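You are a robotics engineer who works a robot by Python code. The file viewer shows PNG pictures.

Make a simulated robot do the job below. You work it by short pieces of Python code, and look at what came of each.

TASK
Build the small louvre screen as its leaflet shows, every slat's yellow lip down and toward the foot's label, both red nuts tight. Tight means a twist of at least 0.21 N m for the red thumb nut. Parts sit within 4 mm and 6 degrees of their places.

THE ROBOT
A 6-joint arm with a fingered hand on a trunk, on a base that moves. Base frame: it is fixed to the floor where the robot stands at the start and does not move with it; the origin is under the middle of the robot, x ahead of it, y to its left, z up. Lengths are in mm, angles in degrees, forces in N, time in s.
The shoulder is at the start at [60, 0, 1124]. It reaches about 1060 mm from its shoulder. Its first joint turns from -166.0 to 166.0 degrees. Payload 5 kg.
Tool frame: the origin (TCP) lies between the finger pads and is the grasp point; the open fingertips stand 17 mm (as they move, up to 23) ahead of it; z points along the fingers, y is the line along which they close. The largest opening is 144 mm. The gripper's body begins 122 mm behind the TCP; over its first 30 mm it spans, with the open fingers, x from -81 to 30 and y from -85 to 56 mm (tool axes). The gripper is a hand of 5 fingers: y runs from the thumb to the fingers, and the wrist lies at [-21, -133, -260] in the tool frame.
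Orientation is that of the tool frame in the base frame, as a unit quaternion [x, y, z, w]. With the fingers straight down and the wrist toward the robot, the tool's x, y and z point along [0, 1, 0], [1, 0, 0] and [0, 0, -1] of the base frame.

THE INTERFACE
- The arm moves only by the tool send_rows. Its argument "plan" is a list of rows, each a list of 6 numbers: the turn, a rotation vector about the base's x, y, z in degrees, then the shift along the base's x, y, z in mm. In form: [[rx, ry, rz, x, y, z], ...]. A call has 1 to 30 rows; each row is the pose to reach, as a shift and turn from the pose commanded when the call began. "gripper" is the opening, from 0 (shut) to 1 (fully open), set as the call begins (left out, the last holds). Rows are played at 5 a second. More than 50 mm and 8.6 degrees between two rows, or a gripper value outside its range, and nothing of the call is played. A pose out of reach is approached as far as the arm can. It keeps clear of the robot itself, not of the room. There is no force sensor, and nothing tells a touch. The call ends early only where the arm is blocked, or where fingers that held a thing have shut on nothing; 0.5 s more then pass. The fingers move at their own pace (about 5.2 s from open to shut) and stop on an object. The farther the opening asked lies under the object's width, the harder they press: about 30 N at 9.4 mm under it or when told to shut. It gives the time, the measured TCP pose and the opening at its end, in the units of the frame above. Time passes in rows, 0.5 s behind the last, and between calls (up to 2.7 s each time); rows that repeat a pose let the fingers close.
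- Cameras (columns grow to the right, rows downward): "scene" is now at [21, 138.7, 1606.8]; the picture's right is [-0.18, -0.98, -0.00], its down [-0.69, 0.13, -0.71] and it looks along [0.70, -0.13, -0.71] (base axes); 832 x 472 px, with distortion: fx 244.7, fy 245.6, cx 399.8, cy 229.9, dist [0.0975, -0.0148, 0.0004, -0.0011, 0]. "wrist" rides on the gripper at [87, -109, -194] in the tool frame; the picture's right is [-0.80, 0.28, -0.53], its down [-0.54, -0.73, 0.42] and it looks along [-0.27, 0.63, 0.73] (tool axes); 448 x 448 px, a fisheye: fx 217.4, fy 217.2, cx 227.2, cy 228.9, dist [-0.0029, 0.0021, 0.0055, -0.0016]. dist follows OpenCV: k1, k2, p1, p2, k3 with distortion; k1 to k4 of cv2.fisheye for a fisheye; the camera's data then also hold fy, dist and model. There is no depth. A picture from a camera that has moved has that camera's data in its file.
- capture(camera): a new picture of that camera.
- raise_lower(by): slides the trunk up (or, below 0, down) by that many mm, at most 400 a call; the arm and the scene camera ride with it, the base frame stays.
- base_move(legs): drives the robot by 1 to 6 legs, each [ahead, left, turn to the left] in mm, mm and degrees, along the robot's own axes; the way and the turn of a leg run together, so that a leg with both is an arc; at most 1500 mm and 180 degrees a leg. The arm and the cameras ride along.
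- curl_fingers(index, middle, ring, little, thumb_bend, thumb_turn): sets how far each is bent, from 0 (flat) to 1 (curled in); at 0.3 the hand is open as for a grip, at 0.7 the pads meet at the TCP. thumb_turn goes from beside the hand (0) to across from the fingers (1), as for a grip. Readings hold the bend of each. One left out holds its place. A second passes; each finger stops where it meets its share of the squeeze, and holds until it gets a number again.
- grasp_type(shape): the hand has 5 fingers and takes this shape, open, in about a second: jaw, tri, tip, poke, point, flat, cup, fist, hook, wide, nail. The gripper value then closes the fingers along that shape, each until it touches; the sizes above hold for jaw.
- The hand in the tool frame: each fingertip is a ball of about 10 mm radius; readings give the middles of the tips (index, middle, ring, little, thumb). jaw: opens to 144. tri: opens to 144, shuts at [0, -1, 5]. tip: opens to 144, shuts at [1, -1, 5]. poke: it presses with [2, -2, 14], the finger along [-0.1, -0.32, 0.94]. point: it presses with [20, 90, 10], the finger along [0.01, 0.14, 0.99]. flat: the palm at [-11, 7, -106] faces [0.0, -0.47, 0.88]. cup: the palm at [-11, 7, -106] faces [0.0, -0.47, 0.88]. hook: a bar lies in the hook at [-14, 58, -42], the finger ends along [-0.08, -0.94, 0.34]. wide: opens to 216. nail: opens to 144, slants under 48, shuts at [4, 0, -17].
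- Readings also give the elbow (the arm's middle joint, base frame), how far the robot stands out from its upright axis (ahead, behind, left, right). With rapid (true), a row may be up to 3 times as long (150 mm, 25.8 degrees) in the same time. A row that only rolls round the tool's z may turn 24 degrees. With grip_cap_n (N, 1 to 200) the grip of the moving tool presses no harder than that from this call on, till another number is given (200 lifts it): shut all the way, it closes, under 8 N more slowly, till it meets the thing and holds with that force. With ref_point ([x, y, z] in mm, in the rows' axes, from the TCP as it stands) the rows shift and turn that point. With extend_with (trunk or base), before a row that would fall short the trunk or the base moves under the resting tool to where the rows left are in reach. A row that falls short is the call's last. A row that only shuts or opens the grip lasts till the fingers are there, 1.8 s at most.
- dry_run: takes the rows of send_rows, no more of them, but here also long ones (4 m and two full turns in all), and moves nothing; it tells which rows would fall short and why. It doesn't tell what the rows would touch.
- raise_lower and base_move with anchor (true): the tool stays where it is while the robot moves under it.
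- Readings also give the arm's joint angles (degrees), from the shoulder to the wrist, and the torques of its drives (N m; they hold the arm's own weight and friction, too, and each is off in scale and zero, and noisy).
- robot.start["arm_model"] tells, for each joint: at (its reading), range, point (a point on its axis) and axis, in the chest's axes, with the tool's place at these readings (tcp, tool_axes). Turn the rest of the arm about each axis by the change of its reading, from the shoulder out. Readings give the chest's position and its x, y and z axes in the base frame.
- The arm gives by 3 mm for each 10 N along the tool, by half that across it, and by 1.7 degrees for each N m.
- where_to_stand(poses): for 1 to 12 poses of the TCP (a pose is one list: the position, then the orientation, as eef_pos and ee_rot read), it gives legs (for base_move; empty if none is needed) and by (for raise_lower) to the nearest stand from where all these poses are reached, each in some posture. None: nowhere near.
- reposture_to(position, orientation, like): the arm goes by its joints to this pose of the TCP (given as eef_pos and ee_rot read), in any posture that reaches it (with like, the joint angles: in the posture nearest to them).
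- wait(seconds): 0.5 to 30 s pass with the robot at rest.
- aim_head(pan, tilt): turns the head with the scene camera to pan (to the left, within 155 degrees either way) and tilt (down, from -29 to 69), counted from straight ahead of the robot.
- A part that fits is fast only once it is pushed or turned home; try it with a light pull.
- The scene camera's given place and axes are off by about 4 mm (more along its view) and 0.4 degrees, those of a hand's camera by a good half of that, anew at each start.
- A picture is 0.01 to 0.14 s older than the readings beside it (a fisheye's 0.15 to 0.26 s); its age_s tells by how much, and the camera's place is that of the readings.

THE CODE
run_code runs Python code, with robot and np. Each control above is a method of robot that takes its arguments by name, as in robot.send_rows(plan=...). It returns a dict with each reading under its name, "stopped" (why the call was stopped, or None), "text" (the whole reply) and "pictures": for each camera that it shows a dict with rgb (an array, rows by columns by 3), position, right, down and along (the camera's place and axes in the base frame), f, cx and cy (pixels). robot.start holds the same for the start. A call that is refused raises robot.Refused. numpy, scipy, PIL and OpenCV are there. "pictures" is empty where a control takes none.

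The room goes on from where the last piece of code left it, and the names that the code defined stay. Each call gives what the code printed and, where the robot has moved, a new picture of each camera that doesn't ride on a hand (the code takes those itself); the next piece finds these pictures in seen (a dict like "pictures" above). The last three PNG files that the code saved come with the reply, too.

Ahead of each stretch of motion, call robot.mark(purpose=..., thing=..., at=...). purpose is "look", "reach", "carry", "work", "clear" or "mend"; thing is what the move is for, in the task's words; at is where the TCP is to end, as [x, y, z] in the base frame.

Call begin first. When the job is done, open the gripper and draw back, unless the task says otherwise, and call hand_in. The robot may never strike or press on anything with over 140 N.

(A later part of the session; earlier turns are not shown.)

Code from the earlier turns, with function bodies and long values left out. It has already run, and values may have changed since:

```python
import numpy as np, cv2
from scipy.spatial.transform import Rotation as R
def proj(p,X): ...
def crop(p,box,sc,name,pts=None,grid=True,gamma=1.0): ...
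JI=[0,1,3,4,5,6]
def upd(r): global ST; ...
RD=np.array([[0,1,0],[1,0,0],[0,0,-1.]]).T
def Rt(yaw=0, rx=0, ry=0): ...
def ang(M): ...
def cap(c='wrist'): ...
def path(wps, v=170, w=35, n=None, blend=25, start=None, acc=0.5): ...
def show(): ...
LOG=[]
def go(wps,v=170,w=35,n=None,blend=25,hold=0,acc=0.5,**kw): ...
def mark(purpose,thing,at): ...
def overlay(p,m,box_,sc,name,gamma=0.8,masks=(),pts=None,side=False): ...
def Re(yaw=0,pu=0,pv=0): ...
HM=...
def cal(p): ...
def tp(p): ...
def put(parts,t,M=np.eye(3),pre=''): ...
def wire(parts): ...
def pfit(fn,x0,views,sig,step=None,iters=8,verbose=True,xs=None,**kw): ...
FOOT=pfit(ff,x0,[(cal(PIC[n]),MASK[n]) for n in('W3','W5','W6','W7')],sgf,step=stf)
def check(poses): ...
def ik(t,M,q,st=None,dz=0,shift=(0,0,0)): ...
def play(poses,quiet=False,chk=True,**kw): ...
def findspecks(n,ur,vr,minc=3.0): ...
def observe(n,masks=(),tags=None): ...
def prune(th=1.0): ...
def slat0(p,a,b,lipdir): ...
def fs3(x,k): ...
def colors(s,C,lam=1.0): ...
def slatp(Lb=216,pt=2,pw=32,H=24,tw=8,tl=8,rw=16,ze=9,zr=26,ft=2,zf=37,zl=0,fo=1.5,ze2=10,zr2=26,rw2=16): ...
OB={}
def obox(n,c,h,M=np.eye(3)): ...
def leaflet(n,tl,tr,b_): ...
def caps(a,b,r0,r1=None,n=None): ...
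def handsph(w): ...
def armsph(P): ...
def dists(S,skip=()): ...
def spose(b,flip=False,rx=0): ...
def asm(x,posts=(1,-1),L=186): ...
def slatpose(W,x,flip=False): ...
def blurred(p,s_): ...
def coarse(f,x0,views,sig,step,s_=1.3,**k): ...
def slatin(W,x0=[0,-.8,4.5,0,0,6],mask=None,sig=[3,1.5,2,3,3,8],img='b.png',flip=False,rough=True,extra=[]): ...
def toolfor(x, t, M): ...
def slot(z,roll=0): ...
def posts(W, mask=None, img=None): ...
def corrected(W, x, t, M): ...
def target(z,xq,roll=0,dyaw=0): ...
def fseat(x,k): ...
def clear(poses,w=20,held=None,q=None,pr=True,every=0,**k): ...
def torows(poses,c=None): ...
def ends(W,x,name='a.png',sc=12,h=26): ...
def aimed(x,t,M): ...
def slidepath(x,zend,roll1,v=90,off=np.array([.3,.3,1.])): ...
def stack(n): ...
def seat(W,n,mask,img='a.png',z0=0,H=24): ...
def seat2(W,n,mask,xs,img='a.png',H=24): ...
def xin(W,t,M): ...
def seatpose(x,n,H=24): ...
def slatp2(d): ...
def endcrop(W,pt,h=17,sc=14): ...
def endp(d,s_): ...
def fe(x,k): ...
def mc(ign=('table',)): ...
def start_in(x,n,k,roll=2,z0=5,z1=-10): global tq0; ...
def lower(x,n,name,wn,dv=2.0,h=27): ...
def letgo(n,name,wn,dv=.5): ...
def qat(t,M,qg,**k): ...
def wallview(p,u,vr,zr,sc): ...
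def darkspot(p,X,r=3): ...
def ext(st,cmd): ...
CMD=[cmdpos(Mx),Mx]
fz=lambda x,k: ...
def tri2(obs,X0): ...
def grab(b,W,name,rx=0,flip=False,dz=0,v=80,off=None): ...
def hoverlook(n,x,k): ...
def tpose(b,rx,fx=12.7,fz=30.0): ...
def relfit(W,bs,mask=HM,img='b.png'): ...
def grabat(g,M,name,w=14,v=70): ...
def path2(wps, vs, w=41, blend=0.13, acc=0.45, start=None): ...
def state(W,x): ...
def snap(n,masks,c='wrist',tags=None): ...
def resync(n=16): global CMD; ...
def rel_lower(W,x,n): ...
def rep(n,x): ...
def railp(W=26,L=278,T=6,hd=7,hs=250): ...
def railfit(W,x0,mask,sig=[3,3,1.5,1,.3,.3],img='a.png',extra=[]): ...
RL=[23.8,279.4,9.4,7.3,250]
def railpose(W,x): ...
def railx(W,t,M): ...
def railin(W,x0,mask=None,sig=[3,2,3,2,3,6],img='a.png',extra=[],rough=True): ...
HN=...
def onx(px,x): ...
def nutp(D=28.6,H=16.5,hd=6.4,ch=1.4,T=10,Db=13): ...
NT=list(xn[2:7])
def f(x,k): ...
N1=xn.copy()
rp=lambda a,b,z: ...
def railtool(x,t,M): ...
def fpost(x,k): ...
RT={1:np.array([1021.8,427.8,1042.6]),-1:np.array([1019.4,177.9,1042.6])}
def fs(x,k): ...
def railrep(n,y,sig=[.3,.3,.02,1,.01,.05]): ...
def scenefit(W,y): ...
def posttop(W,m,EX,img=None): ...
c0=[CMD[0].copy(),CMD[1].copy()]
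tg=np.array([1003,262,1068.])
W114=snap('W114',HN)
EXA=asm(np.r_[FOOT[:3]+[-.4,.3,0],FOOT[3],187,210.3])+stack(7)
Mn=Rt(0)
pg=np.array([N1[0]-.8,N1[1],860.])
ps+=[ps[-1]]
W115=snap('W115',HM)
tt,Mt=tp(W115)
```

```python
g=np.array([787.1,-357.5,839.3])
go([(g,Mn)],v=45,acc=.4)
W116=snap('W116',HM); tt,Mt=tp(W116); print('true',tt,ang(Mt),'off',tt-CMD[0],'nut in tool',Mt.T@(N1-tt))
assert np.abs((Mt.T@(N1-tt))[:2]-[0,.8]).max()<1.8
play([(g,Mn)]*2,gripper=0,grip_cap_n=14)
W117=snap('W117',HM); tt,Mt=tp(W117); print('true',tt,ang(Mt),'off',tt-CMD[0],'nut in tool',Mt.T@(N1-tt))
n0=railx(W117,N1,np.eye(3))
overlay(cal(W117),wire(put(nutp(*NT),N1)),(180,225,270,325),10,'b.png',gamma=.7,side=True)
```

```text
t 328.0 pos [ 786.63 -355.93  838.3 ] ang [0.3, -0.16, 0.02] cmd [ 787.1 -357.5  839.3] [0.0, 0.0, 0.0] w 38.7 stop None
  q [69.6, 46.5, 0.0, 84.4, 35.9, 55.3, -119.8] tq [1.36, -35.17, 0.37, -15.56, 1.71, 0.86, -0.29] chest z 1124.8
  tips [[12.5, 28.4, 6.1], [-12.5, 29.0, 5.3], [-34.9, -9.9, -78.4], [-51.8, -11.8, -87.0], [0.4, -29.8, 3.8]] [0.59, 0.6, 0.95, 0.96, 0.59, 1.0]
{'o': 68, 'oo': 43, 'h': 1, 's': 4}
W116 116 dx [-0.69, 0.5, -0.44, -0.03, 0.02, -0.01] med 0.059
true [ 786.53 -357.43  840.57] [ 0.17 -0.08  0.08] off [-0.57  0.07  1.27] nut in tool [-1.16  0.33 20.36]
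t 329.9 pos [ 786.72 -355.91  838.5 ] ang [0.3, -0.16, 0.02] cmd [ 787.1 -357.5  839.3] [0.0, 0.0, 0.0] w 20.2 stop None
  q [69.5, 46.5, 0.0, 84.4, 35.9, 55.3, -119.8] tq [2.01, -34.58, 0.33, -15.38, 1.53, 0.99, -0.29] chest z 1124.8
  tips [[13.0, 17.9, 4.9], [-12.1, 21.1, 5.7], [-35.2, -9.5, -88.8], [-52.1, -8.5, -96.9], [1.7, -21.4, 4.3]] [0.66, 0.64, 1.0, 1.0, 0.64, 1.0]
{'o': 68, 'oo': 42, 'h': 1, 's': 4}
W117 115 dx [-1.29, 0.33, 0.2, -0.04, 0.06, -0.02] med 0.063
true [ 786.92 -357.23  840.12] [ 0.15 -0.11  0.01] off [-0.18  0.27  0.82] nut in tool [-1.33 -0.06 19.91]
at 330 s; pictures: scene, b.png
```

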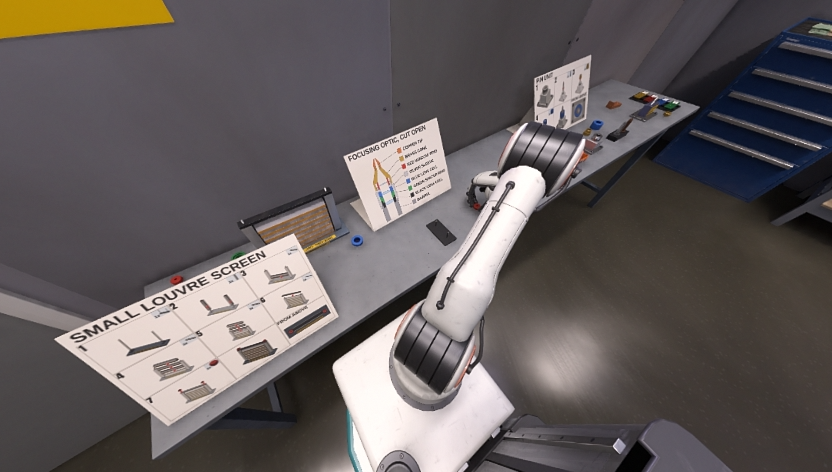

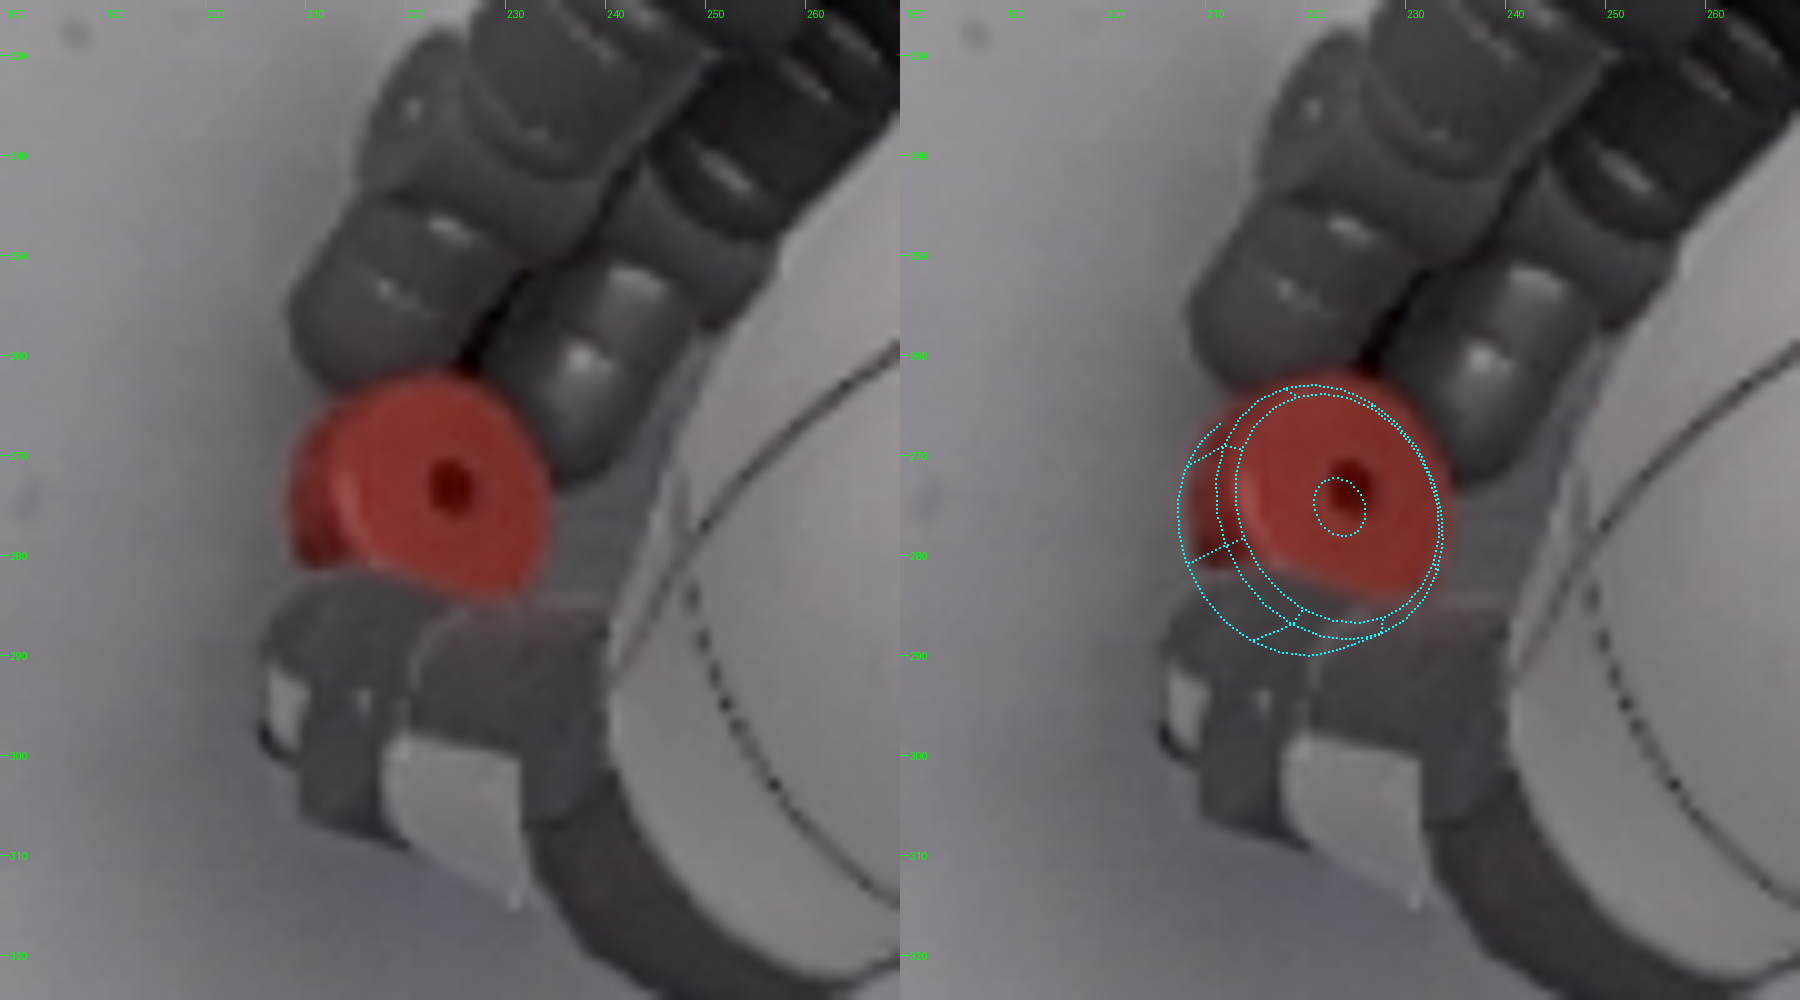

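```python
HNUT=[[(203,290),(206,283),(212,280),(219,280.5),(224,283),(230,284),(240,282),(243,270),(260,240),(300,200),(448,240),(448,400),(330,330),(255,330),(225,318),(205,308)]]
def nutpose(W,x,tp_=None):
    # x: top centre in the tool frame, tilt about tool x and y; returns the bench pose of the nut's foot
    t,M=tp_ or tp(W); Mn=M@R.from_rotvec([x[3],x[4],0],degrees=True).as_matrix()@RD.T; return t+M@np.array(x[:3])-Mn@[0,0,NT[1]],Mn
def nutin(W,x0,sig=[2,2,.1,.3,.3],mask=None,img='a.png',extra=[],verbose=True):
    f=lambda x,k: put(nutp(*NT),*nutpose(W,x),'N')+extra; vw=[(cal(W),mask or HNUT)]; st=[.3,.3,.3,1.5,1.5]
    x=coarse(f,x0,vw,sig,st,iters=6,only=['N']); x=pfit(f,x0,vw,sig,step=st,xs=x,iters=12,only=['N'],verbose=verbose)
    if img: overlay(cal(W),wire(f(x,0)),(185,235,255,315),13,img,gamma=.7,side=True)
    return x
n0=nutin(W117,[-1.3,2,19.9-NT[1],0,0],img=None); nutin(W117,n0,sig=[2,2,.1,6,6],img=None)
mark('carry','first red nut',RT[-1]+[0,0,19])
play([(g+[0,0,z],Mn) for z in(2,7,13,16,16)])
W118=snap('W118',HM); n1=nutin(W118,n0,sig=[.3,.3,1,.3,.3]); nutin(W118,n0,sig=[.3,.3,1,6,6],img=None)
```

```text
pfit [-1.99, 2.14, 2.33, 0.21, 0.09] 
  sd [0.09, 0.11, 0.1, 0.28, 0.28] cost [0.385] it 3
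pfit [-1.97, 2.49, 2.31, 3.46, -0.17] 
  sd [0.09, 0.11, 0.1, 0.7, 0.82] cost [0.366] it 6
t 331.1 pos [ 786.67 -357.27  855.1 ] ang [0.3, -0.16, 0.02] cmd [ 787.1 -357.5  855.3] [0.0, 0.0, 0.0] w 20.2 stop None
  q [69.5, 45.0, 0.0, 84.5, 34.7, 56.3, -118.7] tq [1.2, -35.34, 0.27, -16.15, 1.57, 0.99, -0.2] chest z 1124.8
  tips [[13.0, 17.9, 4.9], [-12.1, 21.1, 5.7], [-33.8, -5.7, -92.4], [-52.4, -7.8, -101.1], [1.7, -21.4, 4.3]] [0.66, 0.64, 1.0, 1.0, 0.64, 1.0]
{'o': 75, 'oo': 47, 'h': 1, 's': 3}
W118 126 dx [-1.42, -0.18, 1.58, 0.01, 0.07, -0.06] med 0.053
pfit [-1.94, 2.21, 2.8, 0.31, 0.15] 
  sd [0.12, 0.15, 0.26, 0.28, 0.28] cost [0.479] it 3
pfit [-2.04, 2.42, 2.92, 1.78, 0.39] 
  sd [0.13, 0.16, 0.29, 0.75, 0.72] cost [0.466] it 11
at 331 s; pictures: scene, a.png
```

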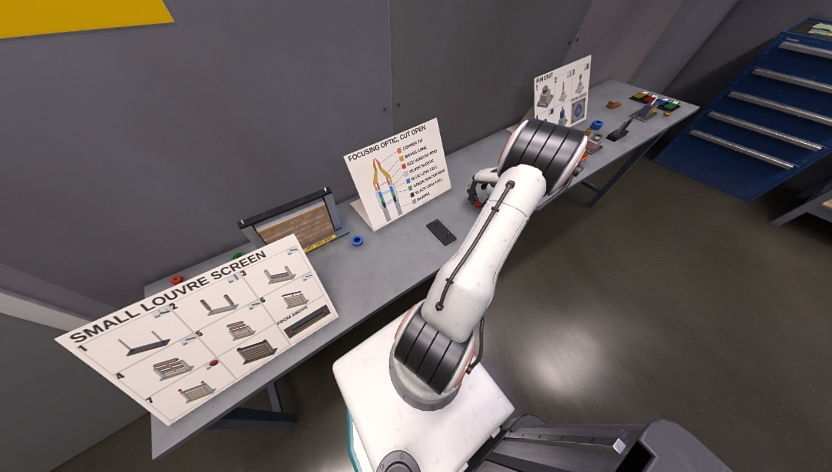

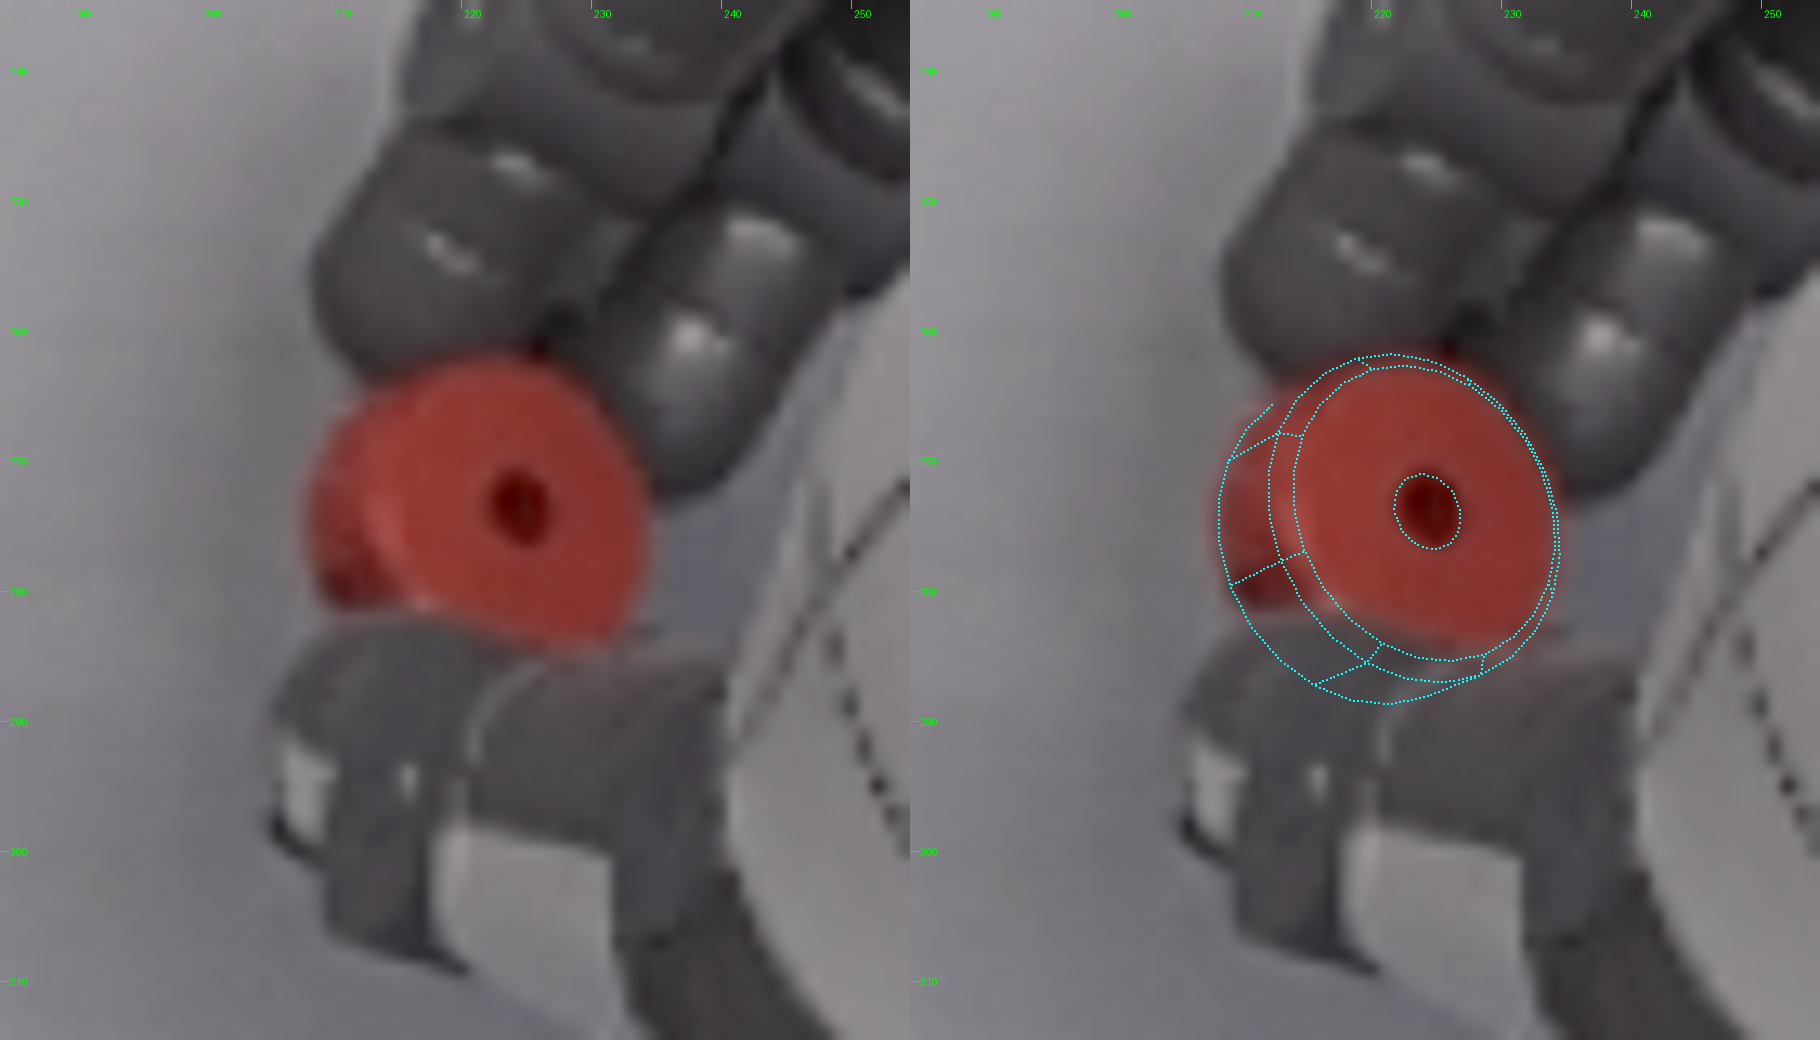

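```python
c=RT[-1]+[0,0,10]
q,_,_=ik(c,Rt(0),np.array([0,10,0,100,0,30,-30.])); q00=q.copy()
for sgn in(1,-1):
    q=q00
    for y in range(0,126,5):
        q=clear([(c,Rt(sgn*y))],w=34,q=q,pr=False)
        if y>=80 or y%20==0: print(sgn*y,{k:v[0] for k,v in clear.best.items() if k[1] in('wall','louvre','optic')},q[JI].round())
```

```text
0 {('hand', 'optic'): 39} [  6.   5. 114.   1.  29. -20.]
20 {('hand', 'optic'): 37} [ 11.   8. 110.  24.  40. -65.]
40 {} [ 14.  13. 103.  26.  56. -94.]
60 {('hand', 'wall'): 38} [  16.   20.   93.   20.   74. -115.]
80 {} [  15.   28.   83.   11.   92. -134.]
85 {} [  15.   30.   80.    8.   96. -139.]
90 {} [  14.   32.   77.    5.  101. -144.]
95 {} [  14.   33.   74.    1.  105. -149.]
100 {('arm', 'wall'): 30} [  13.   35.   71.   -2.  110. -154.]
105 {('arm', 'wall'): 19} [  13.   37.   68.   -6.  115. -160.]
110 {('arm', 'wall'): 9} [  12.   39.   66.  -10.  119. -165.]
115 {('hand', 'wall'): 36, ('arm', 'wall'): 0} [  11.   40.   63.  -14.  124. -171.]
120 {('hand', 'wall'): 30, ('arm', 'wall'): -9} [  11.   42.   60.  -18.  129. -177.]
125 {('hand', 'wall'): 24, ('arm', 'wall'): -17} [  10.   44.   57.  -23.  133. -184.]
0 {('hand', 'optic'): 39} [  6.   5. 114.   1.  29. -20.]
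-20 {} [ -0.   4. 114. -34.  33.  31.]
-40 {} [ -6.   7. 111. -53.  48.  59.]
-60 {('hand', 'optic'): 32} [-10.  12. 104. -60.  66.  73.]
-80 {('hand', 'optic'): 31, ('hand', 'wall'): 36} [-11.  19.  95. -64.  85.  81.]
-85 {('hand', 'optic'): 31, ('hand', 'wall'): 25} [-11.  21.  93. -65.  89.  83.]
-90 {('hand', 'optic'): 33, ('hand', 'wall'): 14} [-11.  23.  90. -65.  94.  84.]
-95 {('hand', 'optic'): 36, ('hand', 'wall'): 4} [-11.  25.  87. -66.  98.  86.]
-100 {('hand', 'optic'): 40, ('hand', 'wall'): -5} [-11.  27.  84. -66. 102.  87.]
-105 {('hand', 'wall'): -14} [-11.  28.  82. -67. 107.  88.]
-110 {('hand', 'wall'): -21} [-11.  30.  79. -68. 111.  89.]
-115 {('hand', 'wall'): -27, ('arm', 'wall'): 40} [-10.  32.  76. -68. 116.  90.]
-120 {('hand', 'wall'): -33, ('arm', 'wall'): 29} [-10.  34.  73. -69. 120.  91.]
-125 {('hand', 'wall'): -37, ('arm', 'wall'): 19} [ -9.  36.  70. -70. 125.  91.]
at 331 s; pictures: none, as the robot has not moved
```

```python
def nuttool(x,foot,yaw):
    # tool pose that puts the held nut upright with its foot at 'foot'
    Mt=Rt(yaw)@R.from_rotvec([x[3],x[4],0],degrees=True).as_matrix().T
    return np.array(foot)+[0,0,NT[1]]-Mt@np.array(x[:3]),Mt
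nx=np.array([-2.0,2.1,2.7,0,0])
tg,Mtg=nuttool(nx,RT[-1]+[0,0,21],97)
ps=path2([(CMD[0]+[8,15,45],Rt(3)),(np.array([895,-90,1030.]),Rt(45)),(tg+[-8,-10,26],Rt(95)),(tg+[0,0,12],Mtg),(tg,Mtg)],[150,230,220,70,50],w=39,blend=.2,acc=.5); ps+=[ps[-1]]
clear(ps,w=22,held=np.array([[-2,2,8,15.],[-2,2,14,7]]),every=3); print(check(ps))
```

```text
0 [ 788.08 -355.66  860.81] [0.37 0.   0.  ] [  69.4    44.54   84.58   34.01   56.67 -118.22] elbow [ 536.68  -55.84 1349.6 ] wrist [ 654.87 -377.77 1120.99]
3 [ 812.06 -299.63  922.32] [10.13  0.    0.  ] [  65.63   36.29   88.88   28.35   64.11 -120.92] elbow [ 539.31  -16.91 1386.92] wrist [ 684.53 -344.01 1182.5 ]
6 [ 857.46 -184.88  981.27] [29.22  0.    0.  ] [  56.27   26.8    94.76   21.69   74.16 -128.14] elbow [ 548.33   40.72 1423.02] wrist [ 751.47 -268.52 1241.44]
9 [ 904.04  -70.12 1035.77] [48.95  0.    0.  ] [  44.34   21.26   94.69   14.6    85.07 -133.73] elbow [ 558.5    87.22 1440.43] wrist [ 832.52 -184.63 1295.94]
12 [ 955.42   44.66 1072.09] [71.34  0.    0.  ] [  30.26   22.69   87.34    7.     97.21 -141.13] elbow [ 589.96  115.12 1436.2 ] wrist [ 932.92  -88.46 1332.26]
15 [1004.92  153.97 1104.05] [92.74  0.    0.  ] [  16.63   29.63   72.6    -2.01  111.91 -149.61] elbow [ 641.29  141.91 1413.07] wrist [1032.52   21.83 1364.21]
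18 [1017.67  175.57 1085.85] [97.  0.  0.] [  13.96   32.86   70.21   -2.55  112.17 -151.5 ] elbow [ 659.34  147.34 1400.83] wrist [1055.02   45.84 1346.01]
21 rows;  clear {('hand', 'table'): (26, 0), ('part', 'table'): (18, 0), ('hand', 'optic'): (38, 13), ('part', 'rodR'): (18, 19), ('hand', 'rodR'): (30, 20), ('arm', 'wall'): (39, 20), ('part', 'rail'): (32, 20), ('hand', 'rail'): (39, 19)} 
  qmin [  13.96   21.14   69.77   -3.26   56.67 -151.5 ] qmax [  69.4    44.54   95.51   34.01  113.76 -117.87] qend [  13.96   32.91   70.41   -2.4   111.88 -151.48] maxstep [4.81 3.51 5.35 3.19 5.22 2.95]
True
at 331 s; pictures: scene
```

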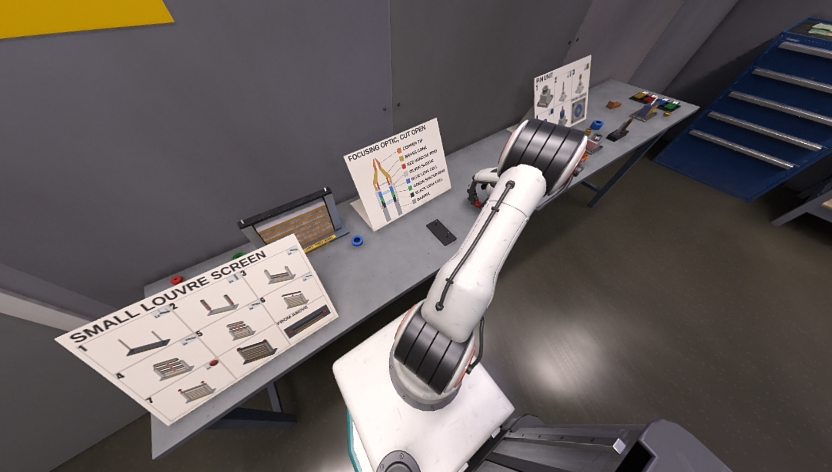

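```python
play(ps); print(ext(*LOG[-1]))
W119=snap('W119',HM); tt,Mt=tp(W119); print('true',tt,ang(Mt),'off',tt-CMD[0])
def tower(x=np.zeros(4)): 
    P=asm(np.r_[FOOT[:3]+[-.4,.3,0],FOOT[3],186.6,210.3])+put(stack(7),[0,1.2,1])+put(railp(*RL),np.array([1020.6,302.85,1019.]),Re(FOOT[3]),'R')
    return put(P,np.array(x[:3])+RT[-1]-Re(x[3])@RT[-1],Re(x[3]))
overlay(cal(W119),wire(tower()+put(nutp(*NT),*nutpose(W119,nx),'N')),(170,225,260,325),10,'b.png',gamma=.6,side=True)
crop(W119,(0,0,448,448),3,'a.png',gamma=.7)
crop(cap('scene'),(285,150,365,230),18,'c.png',gamma=.7)
```

```text
t 336.0 pos [1018.47  175.17 1085.  ] ang [97.2, -0.22, 0.13] cmd [1017.67  175.57 1083.88] [97.0, 0.0, 0.0] w 19.6 stop None
  q [14.1, 33.0, 0.0, 70.0, -2.7, 112.6, -151.8] tq [2.06, -31.81, 0.14, -16.36, 2.12, 1.64, -0.27] chest z 1124.3
  tips [[13.0, 17.9, 4.9], [-12.9, 19.5, 5.2], [-33.8, -5.7, -92.4], [-52.4, -7.8, -101.1], [0.0, -18.9, 3.7]] [0.66, 0.65, 1.0, 1.0, 0.65, 1.0]
(np.float64(1127.5), np.float64(1094.5), np.float64(1111.4))
{'o': 10, 'oo': 6, 'f': 2, 't': 1, 'c': 1, 's': 7, 'k': 1}
W119 28 dx [0.92, -0.66, 2.98, -0.08, 0.08, -0.02] med 0.045
true [1018.66  177.85 1084.12] [97.1  -0.1   0.04] off [0.99 2.28 0.23]
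at 336 s; pictures: scene, b.png, a.png, c.png
```

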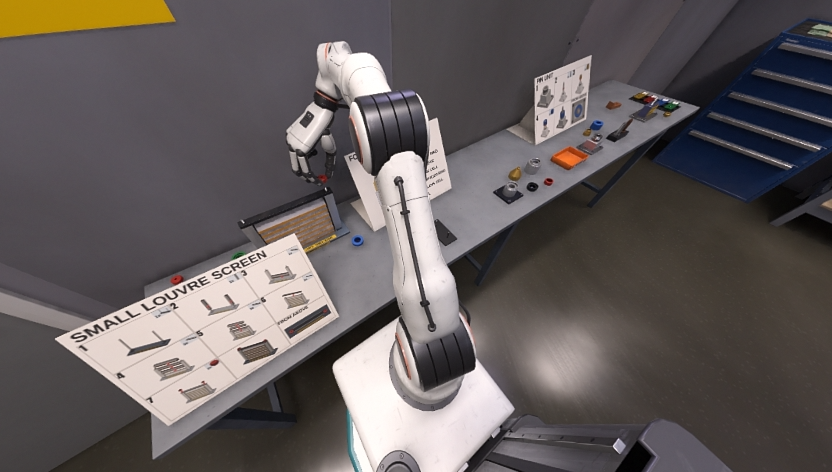

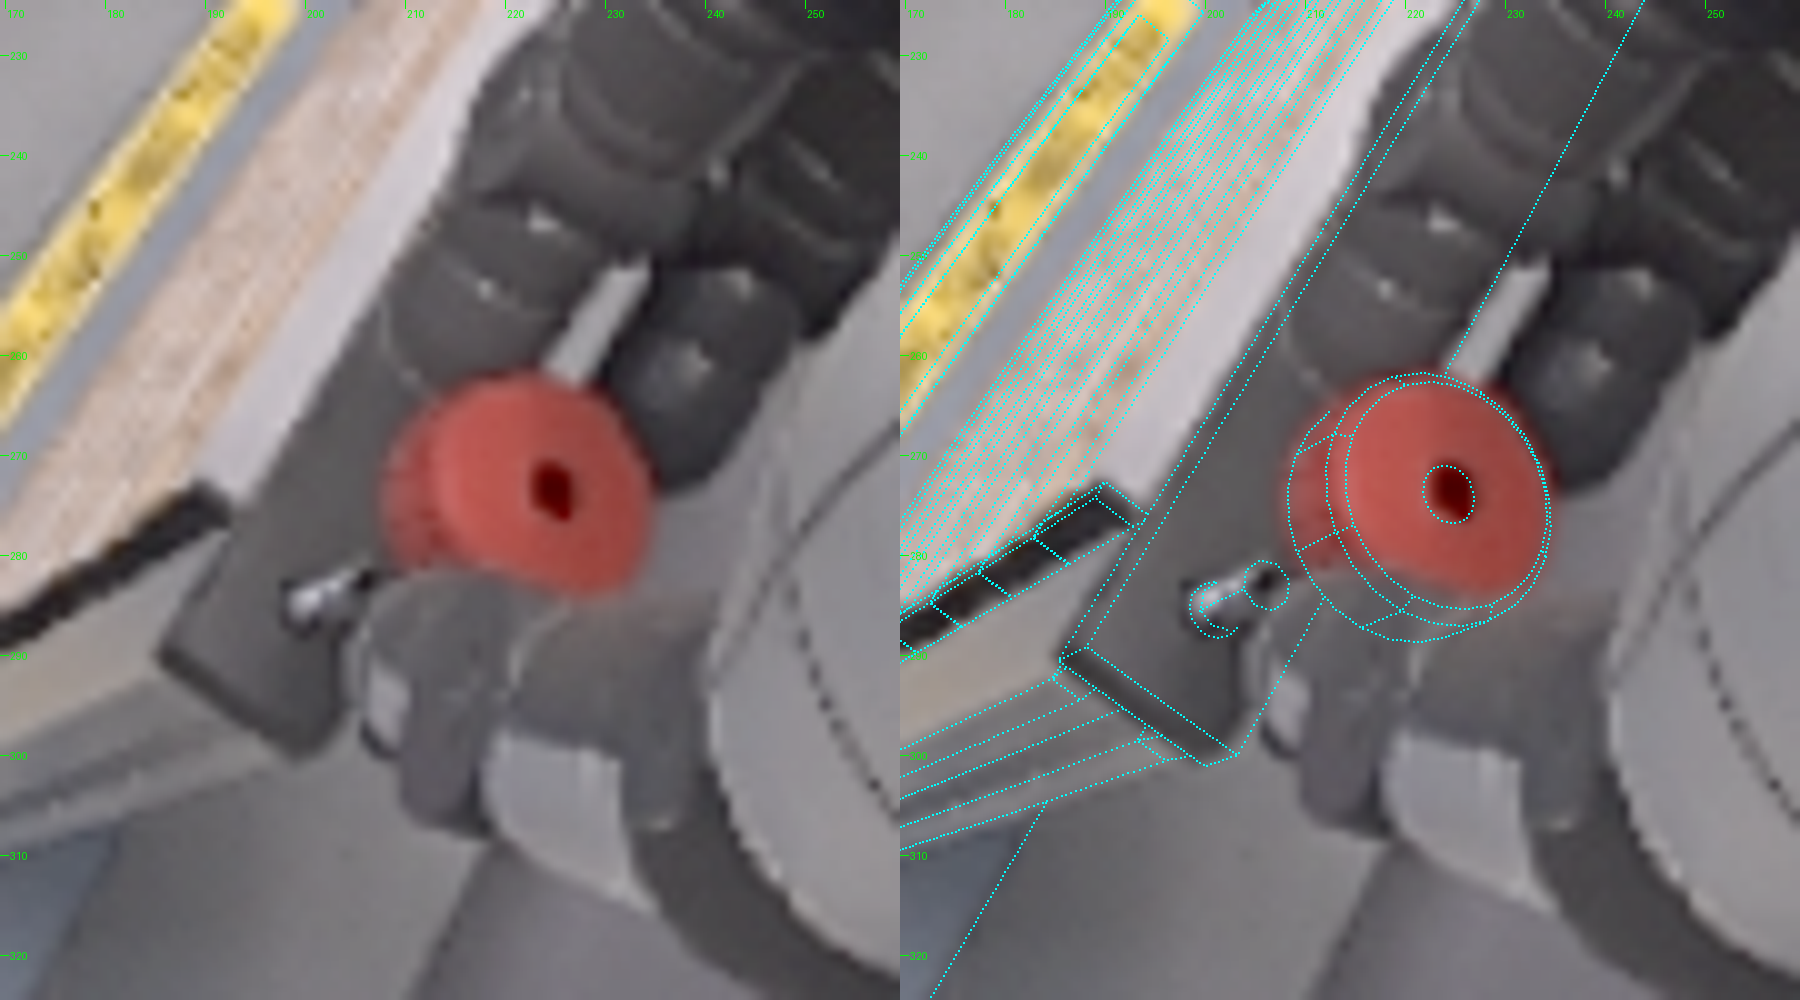

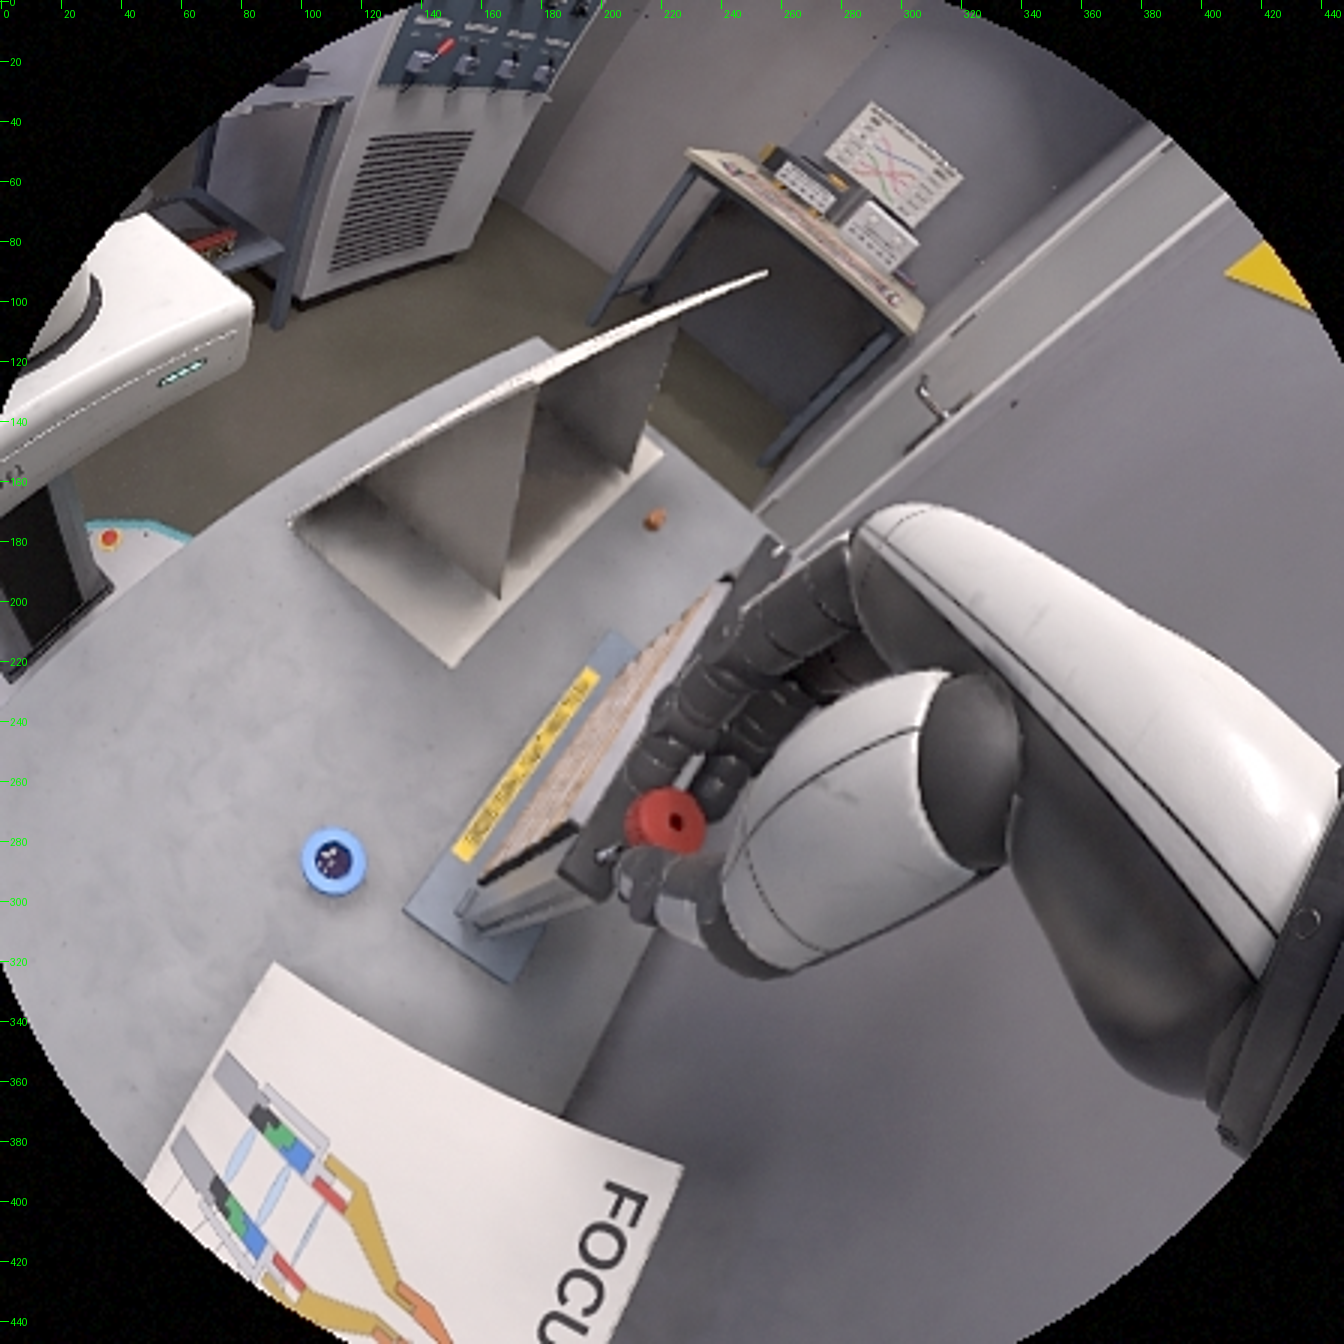

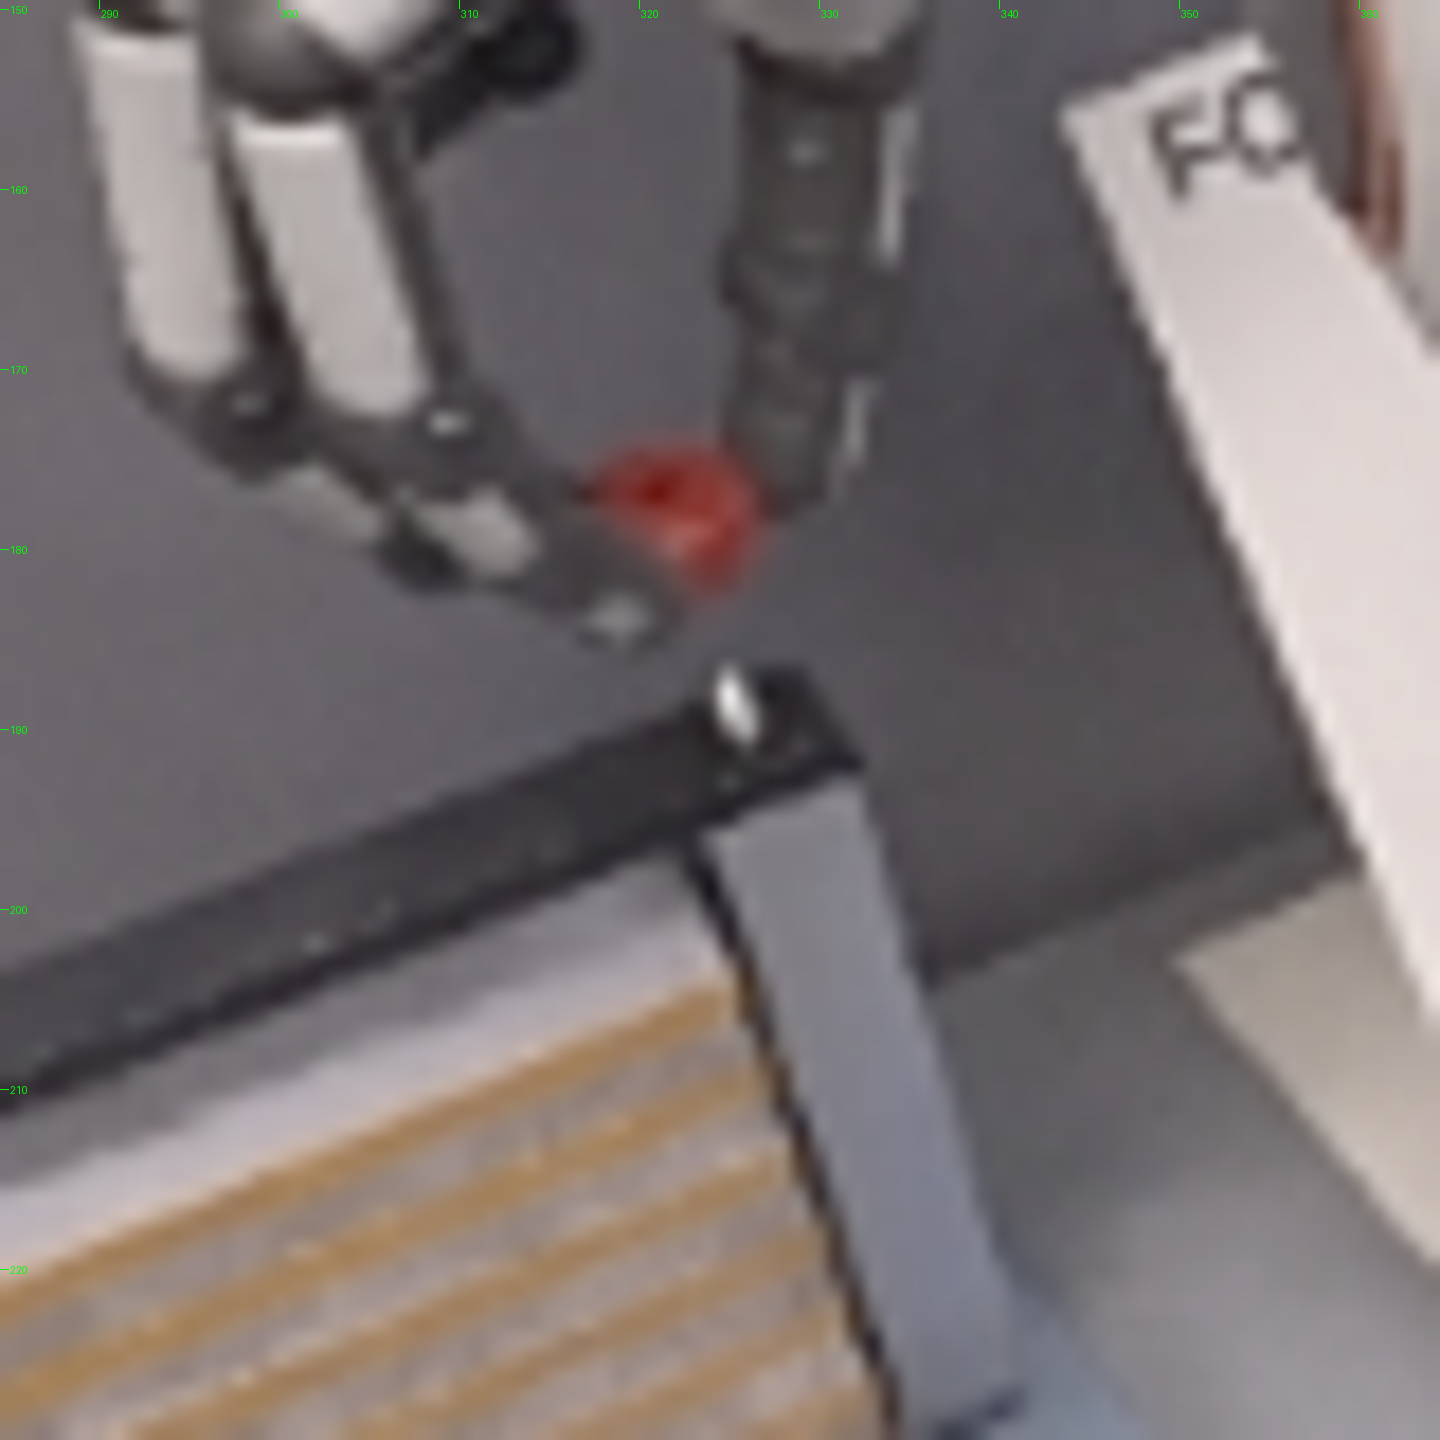

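```python
HG=[[(205,291),(207,284),(207,272),(210,265),(207,256),(213,243),(216,230),(224,222),(246,200),(283,177),(300,165),(448,240),(448,400),(345,295),(330,291),(290,315),(266,326),(255,329),(240,325),(228,316),(209,308),(204,300)]]
def avg(W,n=4):
    W['rgb']=np.mean([cap()['rgb'] for i in range(n)],0).round().astype(np.uint8); return W
def towerfit(W,mask=HG,rod=-1,img=None,extra=[],verbose=True,x0=np.zeros(6)):
    T0=tower(); c=RT[rod]
    def f(x,k):
        M=Re(*x[3:6]); return put(T0,np.array(x[:3])+c-M@c,M)+extra
    st=[.3,.3,.3,.15,.15,.15]; vw=[(cal(W),mask)]; sg=[2,2,1.5,.15,.15,.15]
    x=coarse(f,x0,vw,sg,st,iters=5); x=pfit(f,np.zeros(6),vw,sg,step=st,xs=x,iters=10,verbose=verbose)
    if img: pfit.V[0].img().save(img)
    return x
W120=snap('W120',HM); avg(W120)
xt=towerfit(W120,img='a.png')
n2=nutin(W120,nx,sig=[.3,.3,1,.3,.3],img='b.png'); nutin(W120,nx,sig=[1,1,2,6,6],img=None)
print('nut foot - rod tip',nutpose(W120,n2)[0]-RT[-1]-xt[:3])
# local: rail end and rod only
c=proj(cal(W120),RT[-1]); mk=HG+[[(0,0),(448,0),(448,255),(0,255)]]
xl=pfit(lambda x,k: tower(np.r_[x[0],x[1],xt[2],0]),xt[:2],[(cal(W120),mk)],[2,2],only=['R'],iters=10)
print('local',nutpose(W120,n2)[0]-RT[-1]-np.r_[xl,xt[2]])
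overlay(cal(W120),wire(tower(np.r_[xl,xt[2],0])),(180,265,220,305),22,'c.png',gamma=.6,side=True)
```

```text
{'o': 10, 'oo': 6, 'f': 2, 't': 2, 'c': 1, 's': 7, 'k': 1}
W120 29 dx [0.78, -0.57, 2.83, -0.07, 0.11, -0.02] med 0.054
pfit [-1.51, -0.91, 0.67, 0.17, 0.36, -0.39] 
  sd [0.03, 0.05, 0.07, 0.01, 0.02, 0.01] cost [0.546] it 6
pfit [-2.09, 2.29, 2.33, 0.22, 0.1] 
  sd [0.13, 0.15, 0.26, 0.28, 0.27] cost [0.707] it 1
pfit [-2.2, 2.62, 2.34, 3.76, 0.62] 
  sd [0.16, 0.2, 0.35, 0.62, 0.64] cost [0.645] it 6
nut foot - rod tip [ 2.5   3.25 21.03]
pfit [-1.43, -0.78] 
  sd [0.03, 0.05] cost [0.418] it 2
local [ 2.43  3.12 21.03]
at 336 s; pictures: a.png, b.png, c.png
```

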